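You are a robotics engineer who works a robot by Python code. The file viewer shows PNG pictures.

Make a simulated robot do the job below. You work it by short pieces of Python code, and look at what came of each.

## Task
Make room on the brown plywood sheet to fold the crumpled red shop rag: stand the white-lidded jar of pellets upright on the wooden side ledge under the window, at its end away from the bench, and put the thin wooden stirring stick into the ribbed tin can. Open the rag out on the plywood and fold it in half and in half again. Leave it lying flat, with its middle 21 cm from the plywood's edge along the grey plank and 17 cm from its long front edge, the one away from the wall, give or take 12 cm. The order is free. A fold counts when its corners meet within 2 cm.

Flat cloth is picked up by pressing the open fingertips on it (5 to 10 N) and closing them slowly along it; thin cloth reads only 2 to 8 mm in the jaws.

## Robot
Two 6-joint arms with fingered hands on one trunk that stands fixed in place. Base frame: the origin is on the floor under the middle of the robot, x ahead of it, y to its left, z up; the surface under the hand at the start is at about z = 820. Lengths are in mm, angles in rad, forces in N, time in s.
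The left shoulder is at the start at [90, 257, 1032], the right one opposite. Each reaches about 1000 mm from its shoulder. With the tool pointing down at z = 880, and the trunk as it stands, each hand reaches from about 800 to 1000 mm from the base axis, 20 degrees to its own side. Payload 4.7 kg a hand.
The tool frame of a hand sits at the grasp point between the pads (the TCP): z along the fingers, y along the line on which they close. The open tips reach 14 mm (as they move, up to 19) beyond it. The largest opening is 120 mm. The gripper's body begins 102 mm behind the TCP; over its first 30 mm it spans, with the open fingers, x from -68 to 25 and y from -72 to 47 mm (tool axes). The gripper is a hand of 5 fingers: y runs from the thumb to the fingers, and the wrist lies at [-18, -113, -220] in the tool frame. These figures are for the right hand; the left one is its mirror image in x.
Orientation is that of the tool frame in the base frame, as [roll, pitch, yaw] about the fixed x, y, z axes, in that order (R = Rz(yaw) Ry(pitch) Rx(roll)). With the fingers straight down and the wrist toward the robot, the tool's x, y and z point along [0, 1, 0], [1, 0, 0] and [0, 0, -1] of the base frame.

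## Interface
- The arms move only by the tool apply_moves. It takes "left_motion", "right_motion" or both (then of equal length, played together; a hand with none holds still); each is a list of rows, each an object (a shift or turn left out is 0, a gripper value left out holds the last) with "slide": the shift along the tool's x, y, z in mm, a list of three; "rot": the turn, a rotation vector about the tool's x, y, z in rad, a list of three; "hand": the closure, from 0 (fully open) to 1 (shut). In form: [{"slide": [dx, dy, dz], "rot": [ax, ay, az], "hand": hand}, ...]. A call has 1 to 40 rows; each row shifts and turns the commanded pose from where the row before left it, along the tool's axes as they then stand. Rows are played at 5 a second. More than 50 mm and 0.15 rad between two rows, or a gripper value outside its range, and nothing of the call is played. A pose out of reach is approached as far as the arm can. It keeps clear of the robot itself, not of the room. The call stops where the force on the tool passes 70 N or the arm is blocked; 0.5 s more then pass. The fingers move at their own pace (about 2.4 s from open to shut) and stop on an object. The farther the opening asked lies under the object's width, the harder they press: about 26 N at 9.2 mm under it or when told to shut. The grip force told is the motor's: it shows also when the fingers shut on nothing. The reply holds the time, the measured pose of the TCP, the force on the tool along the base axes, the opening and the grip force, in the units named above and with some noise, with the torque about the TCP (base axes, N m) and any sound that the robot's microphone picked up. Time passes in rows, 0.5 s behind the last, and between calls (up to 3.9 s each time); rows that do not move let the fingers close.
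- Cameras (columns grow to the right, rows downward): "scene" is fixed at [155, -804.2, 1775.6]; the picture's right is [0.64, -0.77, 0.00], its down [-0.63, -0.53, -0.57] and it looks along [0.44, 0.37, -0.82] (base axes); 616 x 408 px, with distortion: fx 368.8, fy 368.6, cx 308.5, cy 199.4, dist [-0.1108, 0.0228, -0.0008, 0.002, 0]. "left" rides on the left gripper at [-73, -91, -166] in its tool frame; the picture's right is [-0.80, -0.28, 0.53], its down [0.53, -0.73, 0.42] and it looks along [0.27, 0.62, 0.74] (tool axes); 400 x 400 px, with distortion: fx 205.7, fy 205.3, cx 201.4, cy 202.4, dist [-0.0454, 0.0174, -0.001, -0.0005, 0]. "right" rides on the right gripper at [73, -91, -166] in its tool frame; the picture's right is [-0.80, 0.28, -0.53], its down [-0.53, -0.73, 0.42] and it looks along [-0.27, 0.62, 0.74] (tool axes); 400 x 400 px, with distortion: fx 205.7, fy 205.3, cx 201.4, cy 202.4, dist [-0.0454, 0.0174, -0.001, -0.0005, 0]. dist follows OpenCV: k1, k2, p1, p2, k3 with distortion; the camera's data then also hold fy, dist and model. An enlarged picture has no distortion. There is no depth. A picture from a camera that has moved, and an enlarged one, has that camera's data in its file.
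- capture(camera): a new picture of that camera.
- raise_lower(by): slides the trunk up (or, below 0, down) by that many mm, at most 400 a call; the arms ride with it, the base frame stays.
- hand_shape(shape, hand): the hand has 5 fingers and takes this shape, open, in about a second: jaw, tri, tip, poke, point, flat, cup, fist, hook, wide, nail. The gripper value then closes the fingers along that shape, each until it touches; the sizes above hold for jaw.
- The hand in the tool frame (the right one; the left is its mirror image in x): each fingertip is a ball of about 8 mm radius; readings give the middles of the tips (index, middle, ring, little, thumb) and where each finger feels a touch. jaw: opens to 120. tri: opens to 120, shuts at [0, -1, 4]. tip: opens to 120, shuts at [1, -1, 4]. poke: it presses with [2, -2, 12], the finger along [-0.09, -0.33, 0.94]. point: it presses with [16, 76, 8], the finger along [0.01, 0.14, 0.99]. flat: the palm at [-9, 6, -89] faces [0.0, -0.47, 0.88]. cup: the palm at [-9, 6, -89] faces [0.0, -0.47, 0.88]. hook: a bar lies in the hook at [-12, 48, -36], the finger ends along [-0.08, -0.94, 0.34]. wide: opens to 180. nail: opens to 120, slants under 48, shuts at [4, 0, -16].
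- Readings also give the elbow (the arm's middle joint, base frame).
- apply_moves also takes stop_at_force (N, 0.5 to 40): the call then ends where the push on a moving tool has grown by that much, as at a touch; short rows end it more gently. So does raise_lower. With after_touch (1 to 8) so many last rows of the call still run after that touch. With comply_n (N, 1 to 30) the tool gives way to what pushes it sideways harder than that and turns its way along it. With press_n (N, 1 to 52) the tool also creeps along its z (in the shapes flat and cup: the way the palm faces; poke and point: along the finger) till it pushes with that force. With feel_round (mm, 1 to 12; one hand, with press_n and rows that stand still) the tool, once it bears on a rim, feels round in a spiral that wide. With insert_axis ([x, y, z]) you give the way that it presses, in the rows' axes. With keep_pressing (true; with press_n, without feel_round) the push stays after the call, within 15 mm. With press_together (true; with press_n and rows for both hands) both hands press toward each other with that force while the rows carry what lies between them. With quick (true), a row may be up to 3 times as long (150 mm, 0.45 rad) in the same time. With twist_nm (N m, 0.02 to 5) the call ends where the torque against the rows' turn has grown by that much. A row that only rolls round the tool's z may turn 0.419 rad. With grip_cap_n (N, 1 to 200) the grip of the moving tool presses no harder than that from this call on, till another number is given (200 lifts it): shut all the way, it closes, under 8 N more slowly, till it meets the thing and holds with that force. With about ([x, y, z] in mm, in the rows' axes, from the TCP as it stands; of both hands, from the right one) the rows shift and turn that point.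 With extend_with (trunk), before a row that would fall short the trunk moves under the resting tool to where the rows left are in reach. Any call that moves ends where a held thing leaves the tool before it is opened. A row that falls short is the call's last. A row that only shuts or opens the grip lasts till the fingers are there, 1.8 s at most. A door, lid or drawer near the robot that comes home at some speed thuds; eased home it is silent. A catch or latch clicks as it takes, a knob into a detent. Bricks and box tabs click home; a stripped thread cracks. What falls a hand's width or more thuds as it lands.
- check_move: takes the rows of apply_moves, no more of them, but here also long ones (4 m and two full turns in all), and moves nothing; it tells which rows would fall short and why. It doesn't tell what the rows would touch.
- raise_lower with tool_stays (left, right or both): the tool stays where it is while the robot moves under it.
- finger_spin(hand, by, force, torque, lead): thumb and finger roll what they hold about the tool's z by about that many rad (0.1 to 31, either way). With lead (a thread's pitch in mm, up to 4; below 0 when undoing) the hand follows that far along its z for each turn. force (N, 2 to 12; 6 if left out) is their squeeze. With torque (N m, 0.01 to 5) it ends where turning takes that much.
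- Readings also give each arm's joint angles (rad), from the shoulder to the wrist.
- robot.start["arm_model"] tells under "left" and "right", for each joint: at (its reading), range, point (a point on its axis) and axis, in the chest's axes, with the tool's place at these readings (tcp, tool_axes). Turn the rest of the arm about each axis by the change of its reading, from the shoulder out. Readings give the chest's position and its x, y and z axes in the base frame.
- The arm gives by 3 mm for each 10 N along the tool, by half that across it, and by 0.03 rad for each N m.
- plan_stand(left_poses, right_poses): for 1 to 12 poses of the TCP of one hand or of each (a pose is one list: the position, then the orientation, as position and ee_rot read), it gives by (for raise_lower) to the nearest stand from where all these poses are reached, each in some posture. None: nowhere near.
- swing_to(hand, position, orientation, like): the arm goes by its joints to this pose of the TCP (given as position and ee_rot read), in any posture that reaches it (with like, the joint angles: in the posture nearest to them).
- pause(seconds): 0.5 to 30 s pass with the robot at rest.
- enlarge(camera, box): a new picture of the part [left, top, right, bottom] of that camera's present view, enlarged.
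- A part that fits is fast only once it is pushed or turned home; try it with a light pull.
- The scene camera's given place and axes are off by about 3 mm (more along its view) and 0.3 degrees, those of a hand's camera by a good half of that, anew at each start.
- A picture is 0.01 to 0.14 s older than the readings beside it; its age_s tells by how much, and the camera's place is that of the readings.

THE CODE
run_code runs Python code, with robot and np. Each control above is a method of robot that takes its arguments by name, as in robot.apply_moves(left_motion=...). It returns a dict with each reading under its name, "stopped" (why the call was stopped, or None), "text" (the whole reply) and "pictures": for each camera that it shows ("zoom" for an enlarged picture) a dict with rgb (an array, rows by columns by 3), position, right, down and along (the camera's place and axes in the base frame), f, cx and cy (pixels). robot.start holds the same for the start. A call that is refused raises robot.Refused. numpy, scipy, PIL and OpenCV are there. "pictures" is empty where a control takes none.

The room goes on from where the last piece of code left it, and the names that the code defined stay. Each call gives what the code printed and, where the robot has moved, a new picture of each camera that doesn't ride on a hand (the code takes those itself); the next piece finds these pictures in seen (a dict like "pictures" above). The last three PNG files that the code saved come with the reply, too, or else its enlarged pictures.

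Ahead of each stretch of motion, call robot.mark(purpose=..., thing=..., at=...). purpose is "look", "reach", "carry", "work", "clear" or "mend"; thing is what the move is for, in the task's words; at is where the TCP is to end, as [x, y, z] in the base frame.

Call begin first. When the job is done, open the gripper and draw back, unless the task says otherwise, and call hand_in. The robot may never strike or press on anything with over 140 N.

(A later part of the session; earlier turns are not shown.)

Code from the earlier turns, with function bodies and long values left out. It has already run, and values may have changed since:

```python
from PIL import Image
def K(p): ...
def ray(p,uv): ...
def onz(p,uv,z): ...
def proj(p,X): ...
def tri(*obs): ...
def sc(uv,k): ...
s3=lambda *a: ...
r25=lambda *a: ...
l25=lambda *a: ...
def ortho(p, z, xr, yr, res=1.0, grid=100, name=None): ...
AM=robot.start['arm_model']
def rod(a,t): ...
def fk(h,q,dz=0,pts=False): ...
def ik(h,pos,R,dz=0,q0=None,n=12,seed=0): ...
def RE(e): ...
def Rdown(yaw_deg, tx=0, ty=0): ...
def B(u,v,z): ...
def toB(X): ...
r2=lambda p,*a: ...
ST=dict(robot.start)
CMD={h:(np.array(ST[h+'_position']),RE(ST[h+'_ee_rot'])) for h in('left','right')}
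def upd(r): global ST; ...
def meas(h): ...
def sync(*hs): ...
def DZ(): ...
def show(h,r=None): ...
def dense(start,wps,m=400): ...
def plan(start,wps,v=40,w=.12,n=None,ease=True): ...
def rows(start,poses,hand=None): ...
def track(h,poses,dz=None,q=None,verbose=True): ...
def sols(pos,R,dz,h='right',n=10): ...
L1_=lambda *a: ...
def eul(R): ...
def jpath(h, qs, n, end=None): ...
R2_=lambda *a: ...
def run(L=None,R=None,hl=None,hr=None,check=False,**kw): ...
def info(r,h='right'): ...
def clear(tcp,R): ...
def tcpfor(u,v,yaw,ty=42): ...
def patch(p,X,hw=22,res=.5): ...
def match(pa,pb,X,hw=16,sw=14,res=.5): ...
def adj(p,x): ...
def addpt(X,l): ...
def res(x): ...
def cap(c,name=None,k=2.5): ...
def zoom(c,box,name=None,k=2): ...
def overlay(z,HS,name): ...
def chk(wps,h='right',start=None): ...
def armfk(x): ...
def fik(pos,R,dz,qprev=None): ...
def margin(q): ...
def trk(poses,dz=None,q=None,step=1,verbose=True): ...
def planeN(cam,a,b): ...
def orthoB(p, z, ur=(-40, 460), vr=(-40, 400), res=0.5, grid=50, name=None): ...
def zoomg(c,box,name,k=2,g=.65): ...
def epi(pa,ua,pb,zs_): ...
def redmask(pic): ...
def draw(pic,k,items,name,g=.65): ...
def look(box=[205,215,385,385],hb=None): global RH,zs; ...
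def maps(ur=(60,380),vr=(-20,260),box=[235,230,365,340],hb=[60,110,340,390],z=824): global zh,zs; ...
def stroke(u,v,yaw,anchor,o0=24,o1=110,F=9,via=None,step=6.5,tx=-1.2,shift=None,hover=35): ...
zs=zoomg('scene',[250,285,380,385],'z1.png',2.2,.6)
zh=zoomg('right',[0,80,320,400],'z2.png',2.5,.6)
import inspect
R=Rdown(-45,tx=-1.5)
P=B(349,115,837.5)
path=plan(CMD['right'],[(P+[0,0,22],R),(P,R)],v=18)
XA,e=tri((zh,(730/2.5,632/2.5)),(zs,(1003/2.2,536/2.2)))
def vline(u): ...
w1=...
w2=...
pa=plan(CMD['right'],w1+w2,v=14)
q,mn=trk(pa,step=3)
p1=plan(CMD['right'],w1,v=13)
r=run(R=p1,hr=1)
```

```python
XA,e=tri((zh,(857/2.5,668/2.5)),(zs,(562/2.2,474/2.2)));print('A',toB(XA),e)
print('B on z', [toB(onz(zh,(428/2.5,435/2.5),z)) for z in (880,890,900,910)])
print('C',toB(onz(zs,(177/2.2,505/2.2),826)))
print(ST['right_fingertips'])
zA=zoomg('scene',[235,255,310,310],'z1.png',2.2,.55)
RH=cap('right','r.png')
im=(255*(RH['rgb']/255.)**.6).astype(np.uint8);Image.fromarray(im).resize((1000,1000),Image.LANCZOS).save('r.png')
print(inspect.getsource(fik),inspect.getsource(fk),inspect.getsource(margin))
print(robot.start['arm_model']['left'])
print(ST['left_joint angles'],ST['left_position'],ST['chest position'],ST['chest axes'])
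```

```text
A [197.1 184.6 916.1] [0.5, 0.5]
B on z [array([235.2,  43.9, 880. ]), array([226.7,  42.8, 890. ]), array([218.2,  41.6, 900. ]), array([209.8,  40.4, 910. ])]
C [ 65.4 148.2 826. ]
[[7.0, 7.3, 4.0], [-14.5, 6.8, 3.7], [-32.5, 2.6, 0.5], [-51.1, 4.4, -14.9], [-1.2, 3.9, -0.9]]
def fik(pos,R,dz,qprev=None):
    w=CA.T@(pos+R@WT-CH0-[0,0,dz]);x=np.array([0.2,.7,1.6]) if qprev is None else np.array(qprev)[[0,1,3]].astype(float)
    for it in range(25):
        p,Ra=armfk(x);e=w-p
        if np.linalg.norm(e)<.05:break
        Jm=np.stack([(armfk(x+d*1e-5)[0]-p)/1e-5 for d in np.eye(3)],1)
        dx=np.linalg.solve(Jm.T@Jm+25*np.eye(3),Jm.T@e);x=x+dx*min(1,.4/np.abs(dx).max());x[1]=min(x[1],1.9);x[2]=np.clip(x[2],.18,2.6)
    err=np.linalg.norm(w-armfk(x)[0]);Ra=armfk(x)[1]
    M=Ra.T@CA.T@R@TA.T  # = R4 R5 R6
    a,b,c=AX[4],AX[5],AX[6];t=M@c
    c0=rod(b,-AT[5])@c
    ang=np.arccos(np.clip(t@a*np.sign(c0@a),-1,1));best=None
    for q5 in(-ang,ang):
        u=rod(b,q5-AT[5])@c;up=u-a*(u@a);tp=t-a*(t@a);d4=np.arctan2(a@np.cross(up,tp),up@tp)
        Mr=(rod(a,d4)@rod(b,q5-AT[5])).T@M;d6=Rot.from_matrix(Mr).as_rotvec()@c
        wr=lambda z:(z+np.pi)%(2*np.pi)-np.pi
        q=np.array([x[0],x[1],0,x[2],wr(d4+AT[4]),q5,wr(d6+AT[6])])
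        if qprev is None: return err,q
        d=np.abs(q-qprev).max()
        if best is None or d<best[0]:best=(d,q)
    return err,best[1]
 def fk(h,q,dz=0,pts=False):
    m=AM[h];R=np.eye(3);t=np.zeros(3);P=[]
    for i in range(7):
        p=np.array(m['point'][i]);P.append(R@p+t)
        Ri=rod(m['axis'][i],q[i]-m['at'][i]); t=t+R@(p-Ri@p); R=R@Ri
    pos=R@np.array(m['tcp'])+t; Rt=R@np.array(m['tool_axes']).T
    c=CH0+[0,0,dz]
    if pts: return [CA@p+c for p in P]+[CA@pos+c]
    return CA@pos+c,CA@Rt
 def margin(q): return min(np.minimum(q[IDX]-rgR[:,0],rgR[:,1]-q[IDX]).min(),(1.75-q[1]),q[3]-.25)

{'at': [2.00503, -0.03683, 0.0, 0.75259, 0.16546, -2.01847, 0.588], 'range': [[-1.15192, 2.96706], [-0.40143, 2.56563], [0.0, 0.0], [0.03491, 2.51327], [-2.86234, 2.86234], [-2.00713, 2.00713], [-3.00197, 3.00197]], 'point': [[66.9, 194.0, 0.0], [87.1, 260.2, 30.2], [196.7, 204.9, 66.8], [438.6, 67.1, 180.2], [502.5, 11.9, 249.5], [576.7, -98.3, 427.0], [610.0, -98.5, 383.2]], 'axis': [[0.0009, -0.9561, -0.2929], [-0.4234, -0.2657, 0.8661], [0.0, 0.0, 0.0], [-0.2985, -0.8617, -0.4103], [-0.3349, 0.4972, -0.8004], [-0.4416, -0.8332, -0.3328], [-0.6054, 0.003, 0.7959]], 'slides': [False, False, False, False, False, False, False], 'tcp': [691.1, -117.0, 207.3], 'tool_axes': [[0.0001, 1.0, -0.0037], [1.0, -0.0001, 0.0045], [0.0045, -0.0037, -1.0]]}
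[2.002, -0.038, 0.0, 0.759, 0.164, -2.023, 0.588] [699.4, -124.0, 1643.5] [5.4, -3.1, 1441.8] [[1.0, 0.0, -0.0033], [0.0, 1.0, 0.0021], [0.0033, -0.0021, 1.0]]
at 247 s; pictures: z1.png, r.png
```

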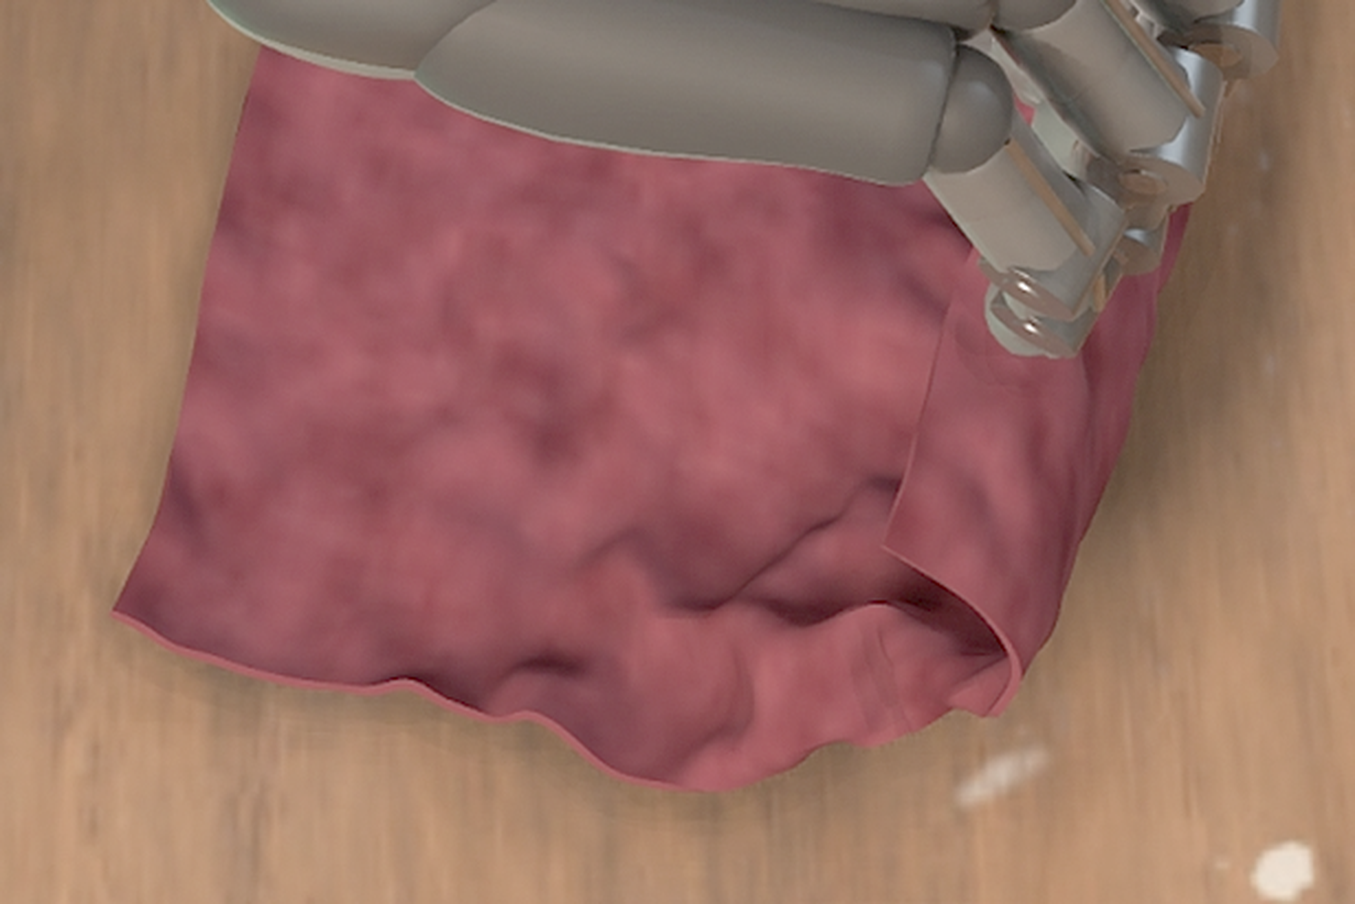

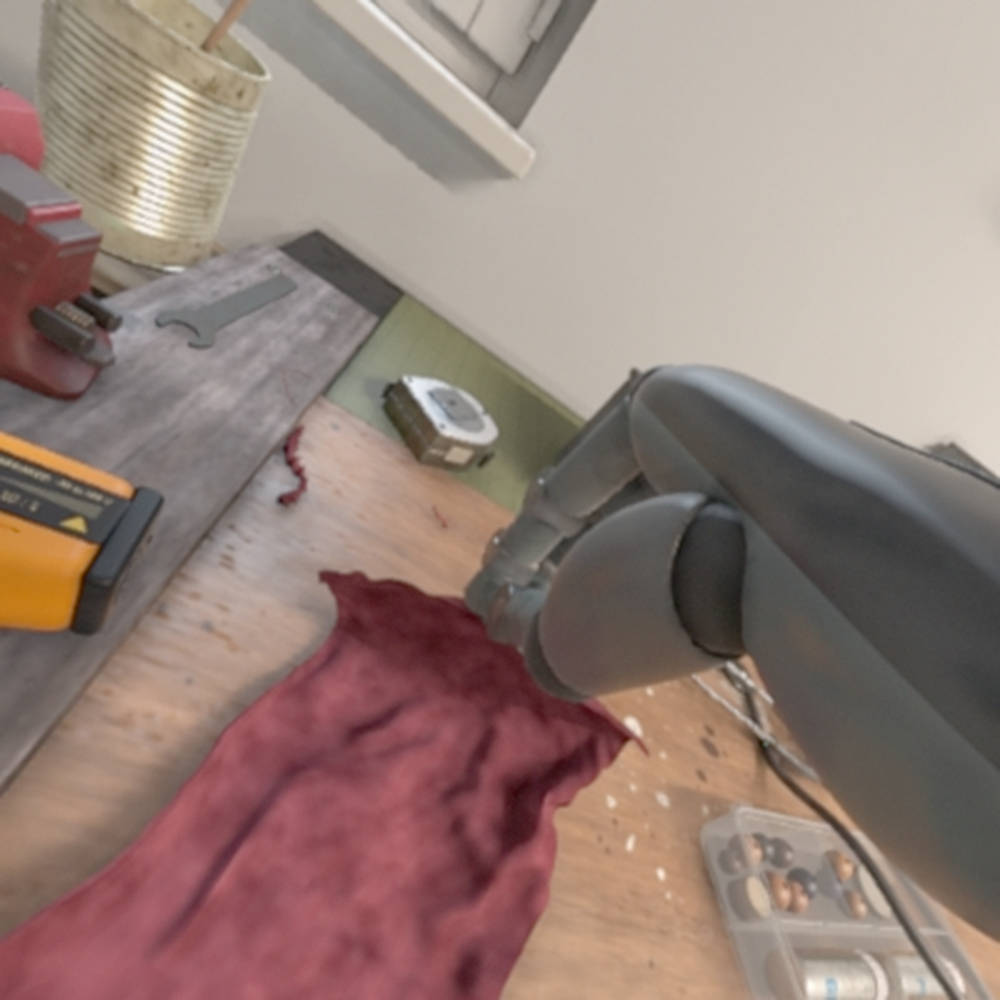

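```python
from scipy.optimize import minimize
def elastica(L,c,du,h,phi=None,kc=1.0,N=24,th0=None,k0=0.):
    # strip from near edge (0,0) along +x, pinch at (du,h). unit weight per length; EI=c^3
    ds=L/N;EI=c**3
    def pts(t): return np.r_[0,np.cumsum(np.cos(t))*ds],np.r_[0,np.cumsum(np.sin(t))*ds]
    wts=(N-np.arange(N)-.5)*ds
    def E(t):
        d=np.diff(t)-k0*ds;e=.5*EI/ds*(d**2).sum()+(wts*np.sin(t)).sum()*ds
        g=wts*np.cos(t)*ds;g[1:]+=EI/ds*d;g[:-1]-=EI/ds*d
        if phi is not None:
            k=kc*EI/ds;e+=.5*k*(t[-1]-phi)**2;g[-1]+=k*(t[-1]-phi)
        return e/1e4,g/1e4
    T=np.tril(np.ones((N,N)))
    cons=[{'type':'eq','fun':lambda t:np.array([np.cos(t).sum()*ds-du,np.sin(t).sum()*ds-h])/100,'jac':lambda t:np.stack([-np.sin(t),np.cos(t)])*ds/100},
          {'type':'ineq','fun':lambda t:(T@np.sin(t))[:-1]*ds/100,'jac':lambda t:(T*np.cos(t))[:-1]*ds/100}]
    if th0 is None:
        s=np.linspace(0,1,N);th0=np.clip((s-.35)/.45,0,1)*np.pi*(.95 if du<100 else .7)
    r=minimize(E,th0,jac=True,constraints=cons,method='SLSQP',options=dict(maxiter=400,ftol=1e-10))
    return r.fun*1e4,r.x,pts(r.x)
def forces(L,c,du,h,**k):
    e,t,p=elastica(L,c,du,h,**k)
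    H=(elastica(L,c,du+.5,h,th0=t,**k)[0]-elastica(L,c,du-.5,h,th0=t,**k)[0])
    V=(elastica(L,c,du,h+.5,th0=t,**k)[0]-elastica(L,c,du,h-.5,th0=t,**k)[0])
    return -H/(L-V),-H,V,t,p
for c in (30,40,50,60,75,90):
    m,H,V,t,p=forces(238,c,147,96);print('c',c,'mu',round(m,2),'H',round(H),'V',round(V),'end',np.degrees(t[-1]).round(),'bulge',(p[0].max()-147).round())
for c in (40,60,90):
    print('c',c)
    for h in (130,110,96,80,60,40,25,12):
        print(h,[round(forces(238,c,du,h)[0],2) for du in (170,147,120,90,60,30,5)])
```

```text
c 30 mu 0.1 H 16 V 78 end 102.0 bulge 10.0
c 40 mu 0.16 H 28 V 62 end 108.0 bulge 12.0
c 50 mu 0.23 H 45 V 37 end 111.0 bulge 13.0
c 60 mu 0.29 H 70 V -2 end 113.0 bulge 14.0
c 75 mu 0.38 H 125 V -91 end 115.0 bulge 14.0
c 90 mu 0.45 H 205 V -221 end 116.0 bulge 14.0
c 40
130 [np.float64(-0.96), np.float64(-0.07), np.float64(0.14), np.float64(0.22), np.float64(0.24), np.float64(0.25), np.float64(0.25)]
110 [np.float64(-0.13), np.float64(0.11), np.float64(0.18), np.float64(0.21), np.float64(0.22), np.float64(0.22), np.float64(0.22)]
96 [np.float64(0.06), np.float64(0.16), np.float64(0.19), np.float64(0.19), np.float64(0.19), np.float64(0.19), np.float64(0.19)]
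80 [np.float64(0.16), np.float64(0.18), np.float64(0.17), np.float64(0.17), np.float64(0.17), np.float64(0.17), np.float64(0.17)]
60 [np.float64(0.19), np.float64(0.15), np.float64(0.13), np.float64(0.13), np.float64(0.13), np.float64(0.13), np.float64(0.12)]
40 [np.float64(0.12), np.float64(0.07), np.float64(0.06), np.float64(0.08), np.float64(0.08), np.float64(0.1), np.float64(0.09)]
25 [np.float64(-0.01), np.float64(-0.02), np.float64(0.0), np.float64(0.03), np.float64(0.05), np.float64(0.06), np.float64(0.07)]
12 [np.float64(-0.17), np.float64(-0.12), np.float64(-0.06), np.float64(-0.02), np.float64(0.01), np.float64(0.04), np.float64(0.04)]
c 60
130 [np.float64(-0.44), np.float64(0.16), np.float64(0.28), np.float64(0.3), np.float64(0.3), np.float64(0.3), np.float64(0.3)]
110 [np.float64(0.14), np.float64(0.27), np.float64(0.28), np.float64(0.26), np.float64(0.25), np.float64(0.25), np.float64(0.25)]
96 [np.float64(0.28), np.float64(0.29), np.float64(0.26), np.float64(0.22), np.float64(0.21), np.float64(0.21), np.float64(0.21)]
80 [np.float64(0.33), np.float64(0.27), np.float64(0.21), np.float64(0.17), np.float64(0.16), np.float64(0.16), np.float64(0.17)]
60 [np.float64(0.3), np.float64(0.19), np.float64(0.12), np.float64(0.09), np.float64(0.09), np.float64(0.1), np.float64(0.11)]
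40 [np.float64(0.14), np.float64(0.04), np.float64(-0.01), np.float64(-0.01), np.float64(0.01), np.float64(0.03), np.float64(0.05)]
25 [np.float64(-0.06), np.float64(-0.13), np.float64(-0.14), np.float64(-0.1), np.float64(-0.06), np.float64(-0.02), np.float64(0.01)]
12 [np.float64(-0.3), np.float64(-0.3), np.float64(-0.26), np.float64(-0.18), np.float64(-0.12), np.float64(-0.06), np.float64(-0.03)]
c 90
130 [np.float64(0.31), np.float64(0.48), np.float64(0.44), np.float64(0.37), np.float64(0.32), np.float64(0.28), np.float64(0.27)]
110 [np.float64(0.54), np.float64(0.49), np.float64(0.38), np.float64(0.29), np.float64(0.24), np.float64(0.2), np.float64(0.19)]
96 [np.float64(0.57), np.float64(0.45), np.float64(0.32), np.float64(0.23), np.float64(0.18), np.float64(0.15), np.float64(0.14)]
80 [np.float64(0.53), np.float64(0.36), np.float64(0.23), np.float64(0.14), np.float64(0.1), np.float64(0.08), np.float64(0.07)]
60 [np.float64(0.39), np.float64(0.21), np.float64(0.09), np.float64(0.02), np.float64(-0.02), np.float64(-0.02), np.float64(-0.01)]
40 [np.float64(0.15), np.float64(0.01), np.float64(-0.09), np.float64(-0.14), np.float64(-0.14), np.float64(-0.13), np.float64(-0.11)]
25 [np.float64(-0.09), np.float64(-0.2), np.float64(-0.25), np.float64(-0.27), np.float64(-0.25), np.float64(-0.22), np.float64(-0.18)]
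12 [np.float64(-0.37), np.float64(-0.43), np.float64(-0.42), np.float64(-0.4), np.float64(-0.36), np.float64(-0.3), np.float64(-0.25)]
at 247 s; pictures: none, as the robot has not moved
```

```python
w=[(B(217,102,886),Rdown(-53,tx=-23)),(B(198,97,862),Rdown(-56,tx=-27)),(B(160,88,855),Rdown(-57,tx=-28))]
p1=plan(CMD['right'],w,v=12)
q,mn=trk(p1+[(B(90,73,845),Rdown(-57,tx=-28))],step=4)
if run(R=p1,check=True):
    robot.mark(purpose='work',thing='red shop rag',at=w[-1][0].tolist())
    r=run(R=p1,hr=1)
    maps(ur=(0,320),box=[205,230,335,340],hb=[0,100,300,400])
```

```text
[ 452.3 -505.4  918.3] e0 mg0.45 jump0.02 [-0.23, 0.33, 2.06, -0.44, -1.23, 0.98] el [  -2. -403. 1042.]
[ 446.  -493.1  880.7] e0 mg0.57 jump0.08 [-0.25, 0.18, 1.94, -0.72, -1.09, 1.1] el [ -10. -340. 1028.]
[ 428.8 -464.4  857.2] e0 mg0.44 jump0.04 [-0.29, 0.04, 1.88, -0.97, -1.0, 1.22] el [ -24. -280. 1024.]
[ 378.  -385.3  845. ] e0 mg0.18 jump0.20 [-0.43, -0.22, 1.9, -1.24, -0.84, 1.28] el [ -65. -167. 1047.]
every row is in reach
EXTRA {"right joints allow a turn about the tool's z of": [1.571, -3.316]}
right pos [ 416.2 -445.6  852.7] B [159.7  88.7 852.7] cmd-meas [0.7 0.2 2.3] rot err 0.008 F [-0.3, 0.2, -0.3] open 0.2 grip 26.3 q [-0.32, -0.04, 0.0, 1.88, -1.05, -0.97, 1.24] dz 441 stopped None
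at 250 s; pictures: scene, z3.png, z1.png, o1.png
```

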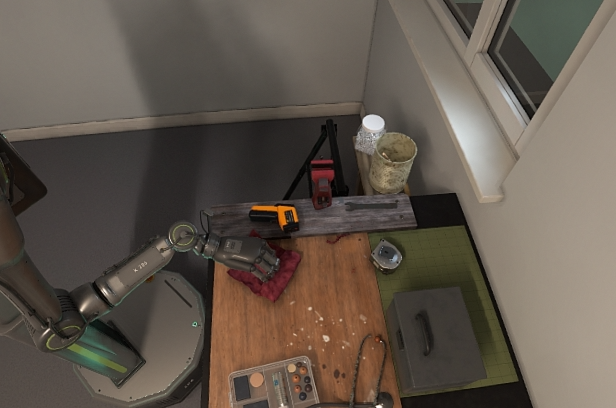

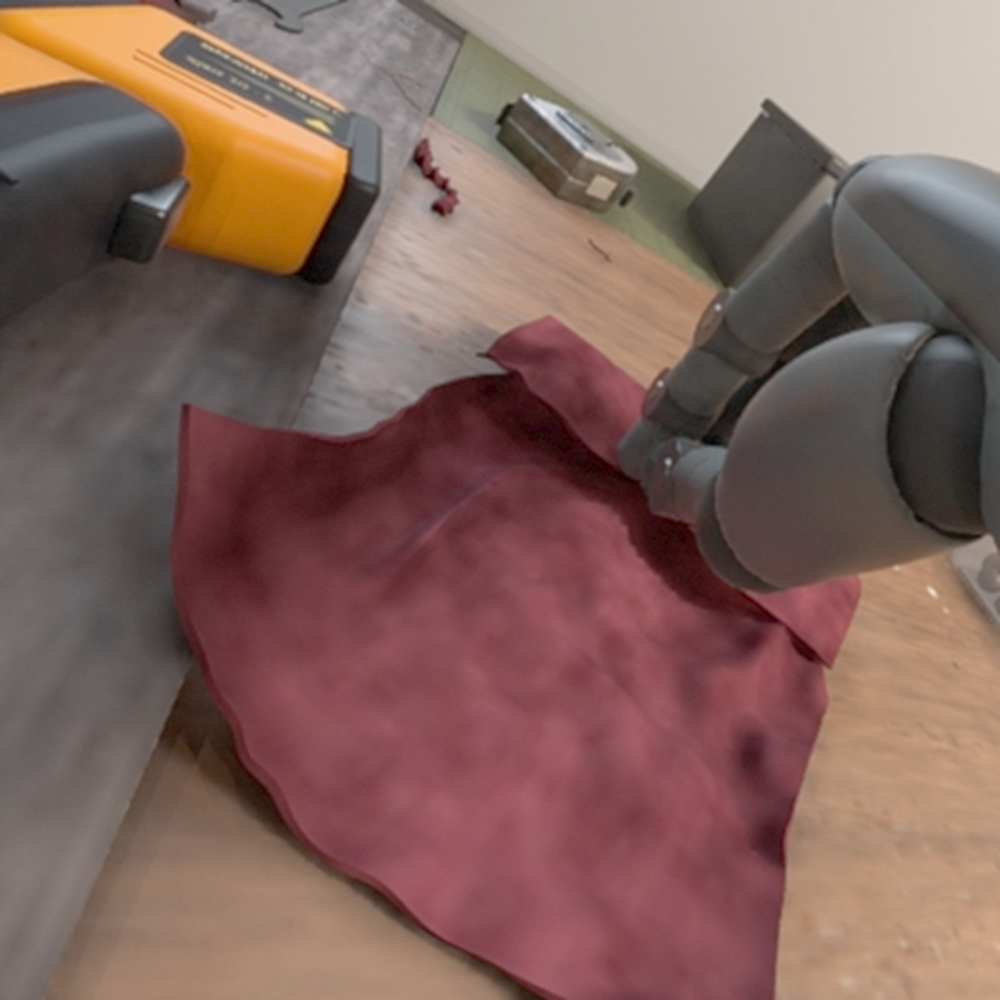

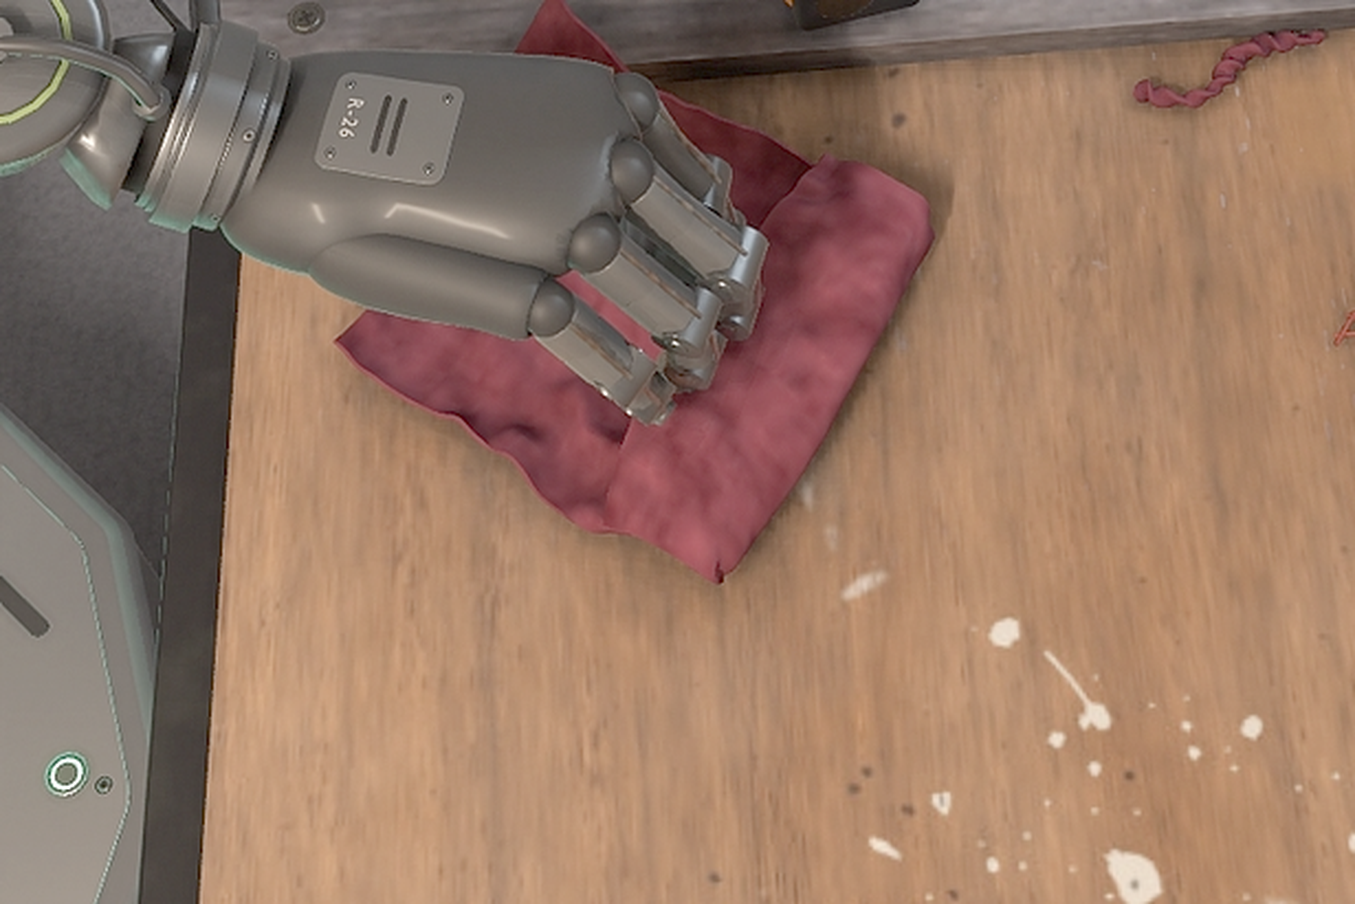

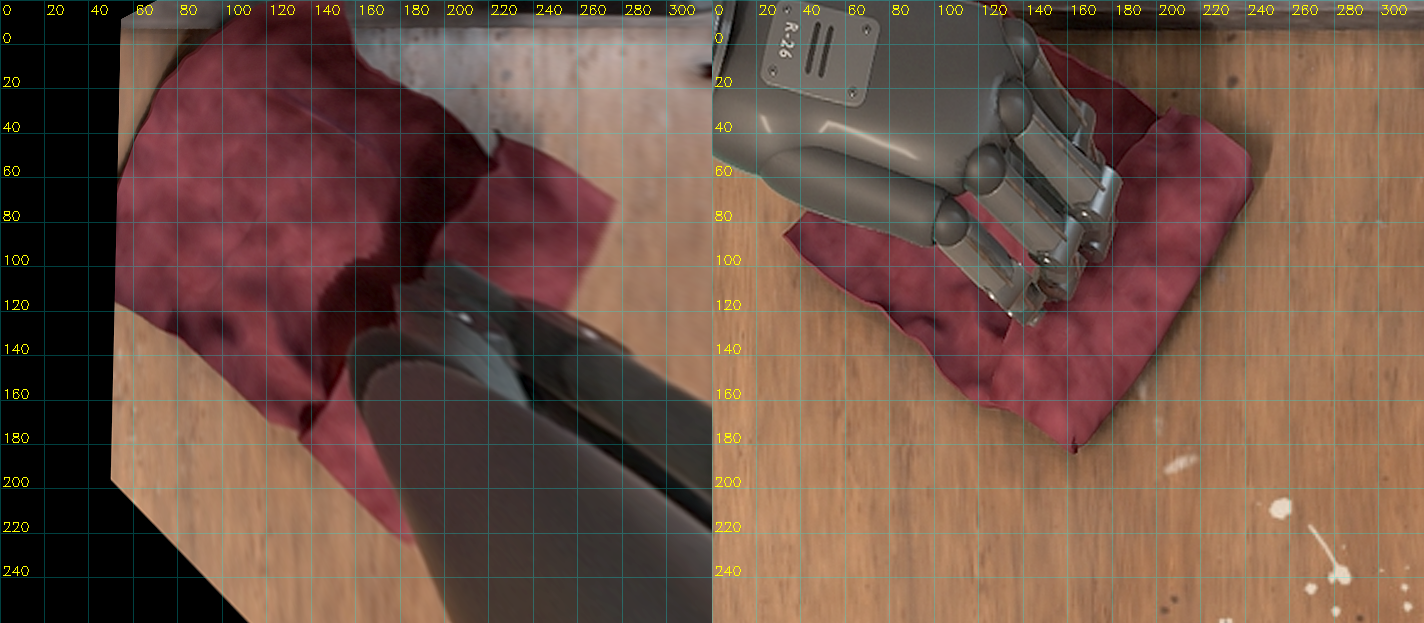

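```python
for nm,a,b in (('A',(833,667),(605,530)),('B',(480,355),(828,155)),('D',(183,403),(553,-4))):
    X,e=tri((zh,np.array(a)/2.5),(zs,np.array(b)/2.2));print(nm,toB(X),e)
print('cam',toB(zh['position']))
rng=np.random.default_rng(0);rl=np.array(AM['left']['range'])
from scipy.optimize import least_squares
def lreach(P,dz,tip=np.array([0,0,10.])):
    best=None
    for k in range(12):
        q0=rl[:,0]+rng.random(7)*(rl[:,1]-rl[:,0])
        def f(x):
            q=np.insert(x,2,0);p,R=fk('left',q,dz);return p+R@tip-P
        s=least_squares(f,np.delete(q0,2),bounds=(np.delete(rl[:,0],2)+.03,np.delete(rl[:,1],2)-.03))
        e=np.linalg.norm(s.fun)
        if best is None or e<best[0]:best=(e,np.insert(s.x,2,0))
    return best
for dz in (441,350,250,150,50):
    for uv in ((20,100),(60,100),(60,200),(120,100)):
        e,q=lreach(B(*uv,826),dz);print(dz,uv,round(e),q.round(2),fk('left',q,dz,pts=True)[5].round())
```

```text
A [126.6 166.  833.3] [0.0, 0.0]
B [207.7  34.9 834.3] [0.5, 0.5]
D [113.6 -25.3 862.5] [1.4, 1.4]
cam [ 20.  -18.2 955.3]
Traceback (most recent call last):
  File "code93", line 18, in <module>
    e,q=lreach(B(*uv,826),dz);print(dz,uv,round(e),q.round(2),fk('left',q,dz,pts=True)[5].round())
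        ~~~~~~^^^^^^^^^^^^^^^
  File "code93", line 12, in lreach
    s=least_squares(f,np.delete(q0,2),bounds=(np.delete(rl[:,0],2)+.03,np.delete(rl[:,1],2)-.03))
ValueError: Initial guess is outside of provided bounds
at 250 s; pictures: none, as the robot has not moved
```

```python
def lreach(P,dz,tip=np.array([0,0,10.])):
    best=None;lo=np.delete(rl[:,0],2)+.03;hi=np.delete(rl[:,1],2)-.03
    for k in range(8):
        x0=lo+rng.random(6)*(hi-lo)
        def f(x):
            q=np.insert(x,2,0);p,R=fk('left',q,dz);return p+R@tip-P
        s=least_squares(f,x0,bounds=(lo,hi),max_nfev=60)
        e=np.linalg.norm(s.fun)
        if best is None or e<best[0]:best=(e,np.insert(s.x,2,0))
    return best
for dz in (441,350,250,150):
    for uv in ((20,100),(60,100),(60,200),(120,100)):
        e,q=lreach(B(*uv,826),dz);print(dz,uv,round(e),q.round(2),fk('left',q,dz,pts=True)[5].round(),fk('left',q,dz)[1][:,2].round(2))
```

```text
441 (20, 100) 73 [ 0.5 -0.4  0.   0.1 -1.5  1.1  2.3] [369. -30. 814.] [-0.6 -0.8  0.1]
441 (60, 100) 96 [ 0.5 -0.4  0.   0.1  1.4 -1.4  2.2] [400. -35. 831.] [ 0.3 -1.   0. ]
441 (60, 200) 178 [ 0.4 -0.4  0.   0.1 -1.6  1.5 -0.3] [341. -26. 800.] [ 0.2 -1.  -0.2]
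441 (120, 100) 131 [ 0.6 -0.4  0.   0.1 -1.5  1.3  0.2] [442. -44. 859.] [ 0.1 -0.9 -0.5]
350 (20, 100) 85 [ 0.6 -0.4  0.   0.1 -1.6  1.7 -0.1] [423. -40. 755.] [ 0.  -1.  -0.1]
350 (60, 100) 102 [ 0.6 -0.4  0.   0.1 -1.4  1.4  1.6] [455. -47. 778.] [-0.6 -0.8 -0.2]
350 (60, 200) 190 [ 0.5 -0.4  0.   0.1 -1.4  1.5  1.2] [398. -35. 739.] [-0.5 -0.8 -0.2]
350 (120, 100) 129 [ 0.7 -0.4  0.   0.1 -1.8  1.3 -2.2] [497. -58. 813.] [-0.3 -0.8  0.5]
250 (20, 100) 111 [ 0.7 -0.4  0.   0.1 -1.4  1.7  1.2] [498. -58. 715.] [-0.6 -0.8 -0.1]
250 (60, 100) 120 [ 0.8 -0.4  0.   0.1 -1.6  1.9 -0.3] [528. -68. 745.] [-0.1 -1.   0.1]
250 (60, 200) 214 [ 0.7 -0.4  0.   0.1 -1.8  1.7 -1.9] [483. -54. 701.] [-0.2 -0.7  0.6]
250 (120, 100) 135 [ 0.9 -0.4  0.   0.1 -1.8  1.5 -2. ] [566. -82. 790.] [-0.4 -0.8  0.5]
150 (20, 100) 141 [ 1.  -0.4  0.   0.1 -1.4  1.8  1.6] [589. -92. 722.] [-0.8 -0.6 -0.2]
150 (60, 100) 140 [ 1.1 -0.4  0.   0.1 -1.7  1.7 -2.7] [ 612. -103.  761.] [-0.8 -0.4  0.5]
150 (60, 200) 238 [ 1.  -0.4  0.   0.1 -1.4  1.7  1.6] [594. -94. 730.] [-0.8 -0.6 -0.2]
150 (120, 100) 143 [ 1.1 -0.4  0.   0.1 -1.4  1.8  0.6] [ 636. -119.  809.] [-0.4 -0.9 -0.3]
at 250 s; pictures: none, as the robot has not moved
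```

```python
zb=zoomg('scene',[215,335,335,408],'z1.png',2.2,.7)
Image.fromarray(np.hstack([orthoB(zb,z,(20,300),(260,480),res=.4,grid=20) for z in(820,855)])).save('o1.png')
for tx in (-28,-15):
  print('tx',tx)
  pa=plan(CMD['right'],[(B(185,125,858),Rdown(-30,tx=tx)),(B(180,140,858),Rdown(20,tx=tx)),(B(165,150,856),Rdown(68,tx=tx)),(B(160,320,845),Rdown(68,tx=tx))],v=20,w=.1)
  q,mn=trk(pa,step=3);print(mn)
```

```text
tx -28
[ 416.3 -449.6  855.3] e0 mg0.40 jump0.04 [-0.33, -0.01, 1.89, -1.01, -0.94, 1.22] el [ -39. -261. 1028.]
[ 411.4 -479.9  857.4] e0 mg0.59 jump0.09 [-0.41, 0.19, 1.92, -0.75, -0.73, 1.11] el [ -80. -339. 1047.]
[ 406.4 -491.   858. ] e0 mg0.61 jump0.10 [-0.47, 0.36, 1.9, -0.49, -0.46, 0.96] el [-106. -409. 1077.]
[ 401.8 -494.3  858. ] e0 mg0.65 jump0.29 [-0.5, 0.52, 1.83, 0.09, -0.2, 0.45] el [-111. -468. 1108.]
[ 397.2 -496.   858. ] e0 mg0.67 jump0.43 [-0.48, 0.65, 1.72, 1.77, -0.24, -1.21] el [ -97. -514. 1133.]
[ 392.2 -496.1  858. ] e0 mg0.73 jump0.11 [-0.42, 0.73, 1.58, 2.13, -0.55, -1.62] el [ -67. -546. 1147.]
[ 387.8 -494.5  857.5] e0 mg0.70 jump0.11 [-0.32, 0.78, 1.42, 2.16, -0.89, -1.76] el [ -26. -564. 1148.]
[ 381.2 -493.   856.5] e0 mg0.77 jump0.11 [-0.2, 0.79, 1.26, 2.09, -1.22, -1.86] el [  24. -570. 1143.]
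[ 351.3 -512.9  853.7] e0 mg0.62 jump0.04 [-0.17, 0.81, 1.16, 2.09, -1.39, -1.97] el [  34. -578. 1150.]
[ 309.5 -553.5  850. ] e0 mg0.54 jump0.04 [-0.21, 0.86, 1.05, 2.15, -1.46, -2.09] el [  22. -590. 1165.]
[ 268.1 -594.5  846.3] e0 mg0.44 jump0.06 [-0.22, 0.89, 0.9, 2.19, -1.57, -2.21] el [  21. -598. 1176.]
[ 252.9 -609.4  845. ] e0 mg0.39 jump0.02 [-0.21, 0.9, 0.82, 2.19, -1.61, -2.26] el [  23. -601. 1178.]
0.39335034072584474
tx -15
[ 416.3 -449.3  855.3] e0 mg0.40 jump0.07 [-0.33, -0.0, 1.9, -0.99, -0.96, 1.2] el [ -38. -262. 1027.]
[ 411.9 -477.7  857.3] e0 mg0.54 jump0.16 [-0.37, 0.22, 1.97, -0.54, -0.9, 0.96] el [ -63. -355. 1044.]
[ 407.1 -490.4  858. ] e0 mg0.54 jump0.11 [-0.41, 0.43, 1.98, -0.13, -0.79, 0.73] el [ -77. -438. 1077.]
[ 402.5 -494.   858. ] e0 mg0.59 jump0.15 [-0.44, 0.57, 1.92, 0.25, -0.57, 0.38] el [ -85. -489. 1109.]
[ 397.7 -495.9  858. ] e0 mg0.68 jump0.25 [-0.44, 0.69, 1.83, 0.87, -0.46, -0.26] el [ -78. -530. 1136.]
[ 392.6 -496.1  858. ] e0 mg0.75 jump0.20 [-0.4, 0.76, 1.72, 1.48, -0.56, -0.94] el [ -57. -557. 1153.]
[ 388.2 -494.7  857.5] e0 mg0.83 jump0.11 [-0.32, 0.81, 1.59, 1.74, -0.81, -1.33] el [ -25. -572. 1157.]
[ 381.7 -493.   856.6] e0 mg0.91 jump0.10 [-0.23, 0.82, 1.47, 1.81, -1.1, -1.57] el [  13. -577. 1153.]
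[ 353.  -511.3  853.8] e0 mg0.77 jump0.04 [-0.22, 0.84, 1.39, 1.85, -1.24, -1.73] el [  17. -585. 1161.]
[ 310.5 -552.6  850.1] e0 mg0.75 jump0.05 [-0.28, 0.9, 1.31, 1.96, -1.26, -1.87] el [  -4. -600. 1183.]
[ 268.4 -594.2  846.4] e0 mg0.70 jump0.05 [-0.33, 0.94, 1.2, 2.05, -1.31, -2.01] el [ -17. -610. 1200.]
[ 252.9 -609.4  845. ] e0 mg0.67 jump0.02 [-0.34, 0.96, 1.15, 2.07, -1.34, -2.07] el [ -19. -613. 1205.]
0.3986199442793401
at 250 s; pictures: z1.png, o1.png
```

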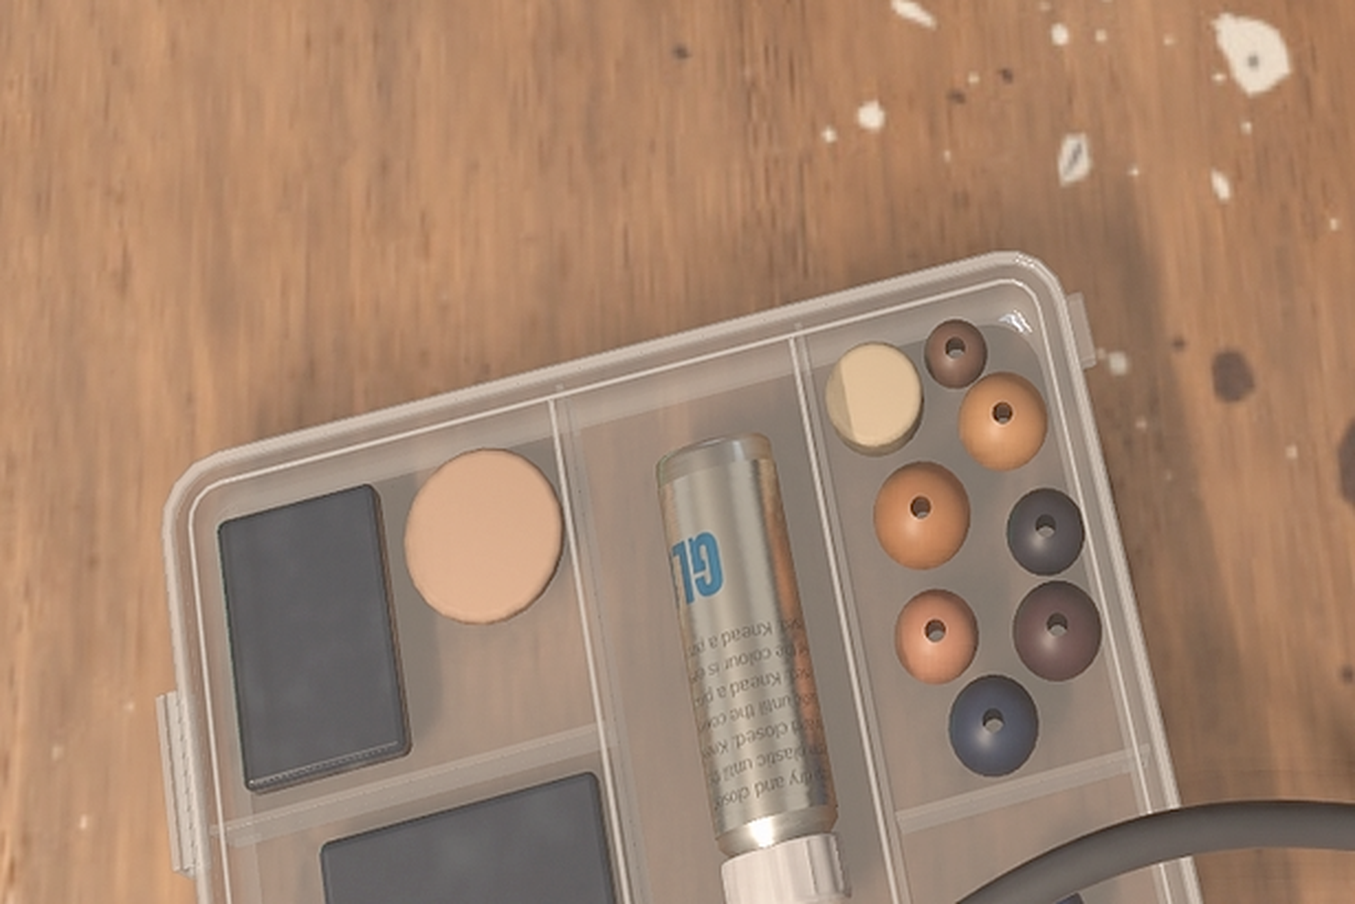

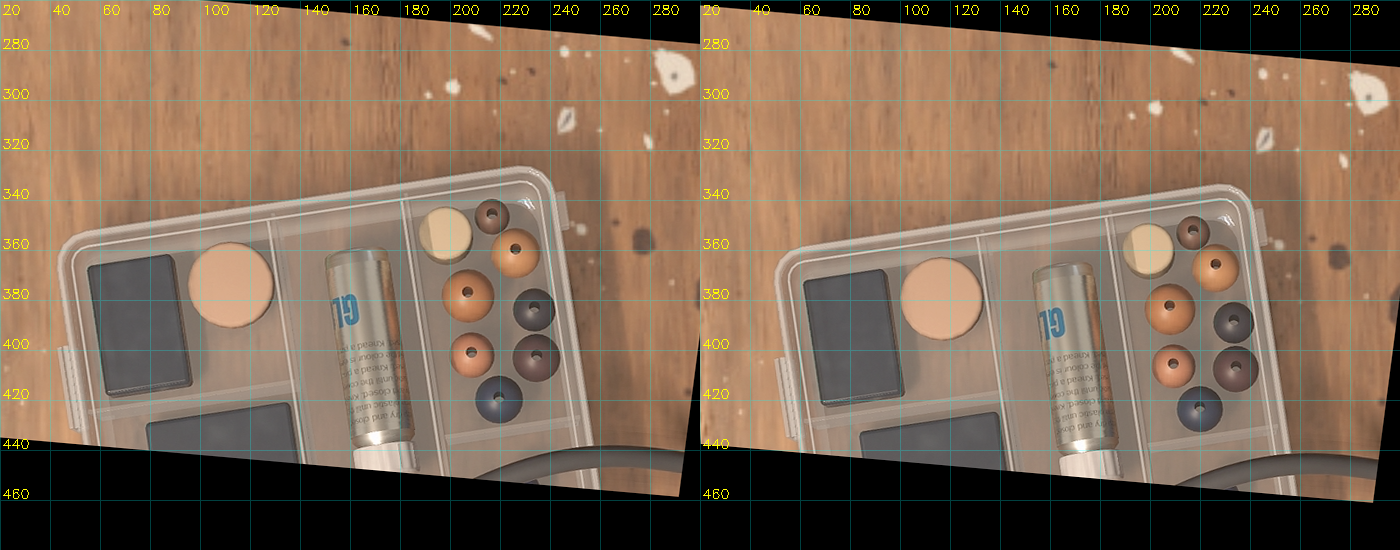

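```python
w=[(B(182,122,858),Rdown(-35,tx=-22)),(B(180,140,858),Rdown(15,tx=-16)),(B(135,160,857),Rdown(74,tx=-15))]
pa=plan(CMD['right'],w,v=14,w=.085)
q,mn=trk(pa,step=6);print(mn,len(pa))
if run(R=pa,check=True):
    robot.mark(purpose='mend',thing='red shop rag',at=w[-1][0].tolist())
    r=run(R=pa,hr=1)
    maps(ur=(0,320),vr=(60,380),box=[205,250,345,390],hb=[0,100,300,400])
```

```text
[ 416.3 -449.   855.3] e0 mg0.39 jump0.05 [-0.33, -0.01, 1.89, -1.0, -0.95, 1.21] el [ -38. -260. 1028.]
[ 406.7 -487.4  858. ] e0 mg0.55 jump0.09 [-0.43, 0.34, 1.96, -0.37, -0.7, 0.86] el [ -88. -402. 1067.]
[ 399.7 -495.   858. ] e0 mg0.64 jump0.19 [-0.46, 0.61, 1.88, 0.45, -0.43, 0.15] el [ -92. -501. 1121.]
[ 388.5 -495.6  857.9] e0 mg0.74 jump0.15 [-0.41, 0.77, 1.71, 1.54, -0.56, -1.01] el [ -60. -558. 1155.]
[ 367.2 -488.1  857.5] e0 mg0.85 jump0.08 [-0.3, 0.82, 1.54, 1.82, -0.99, -1.52] el [ -15. -577. 1159.]
[ 348.3 -478.6  857. ] e0 mg0.71 jump0.03 [-0.21, 0.81, 1.46, 1.78, -1.3, -1.71] el [  18. -576. 1150.]
0.39443268119531627 30
every row is in reach
EXTRA {"right joints allow a turn about the tool's z of": [0.175, -2.443], 'stopped in row 21 (right hand)': 'the held thing left the tool; the commanded pose is now the measured one'}
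right pos [ 388.7 -494.8  854.9] B [175.  142.9 854.9] cmd-meas [0. 0. 0.] rot err 0.000 F [0.7, 0.0, -0.7] open 0.2 grip 26.5 q [-0.43, 0.75, 0.0, 1.74, 1.44, -0.52, -0.91] dz 442 stopped stopped in row 21 (right hand): the held thing left the tool; the commanded pose is now the measured one
at 254 s; pictures: scene, z3.png, z1.png, o1.png
```

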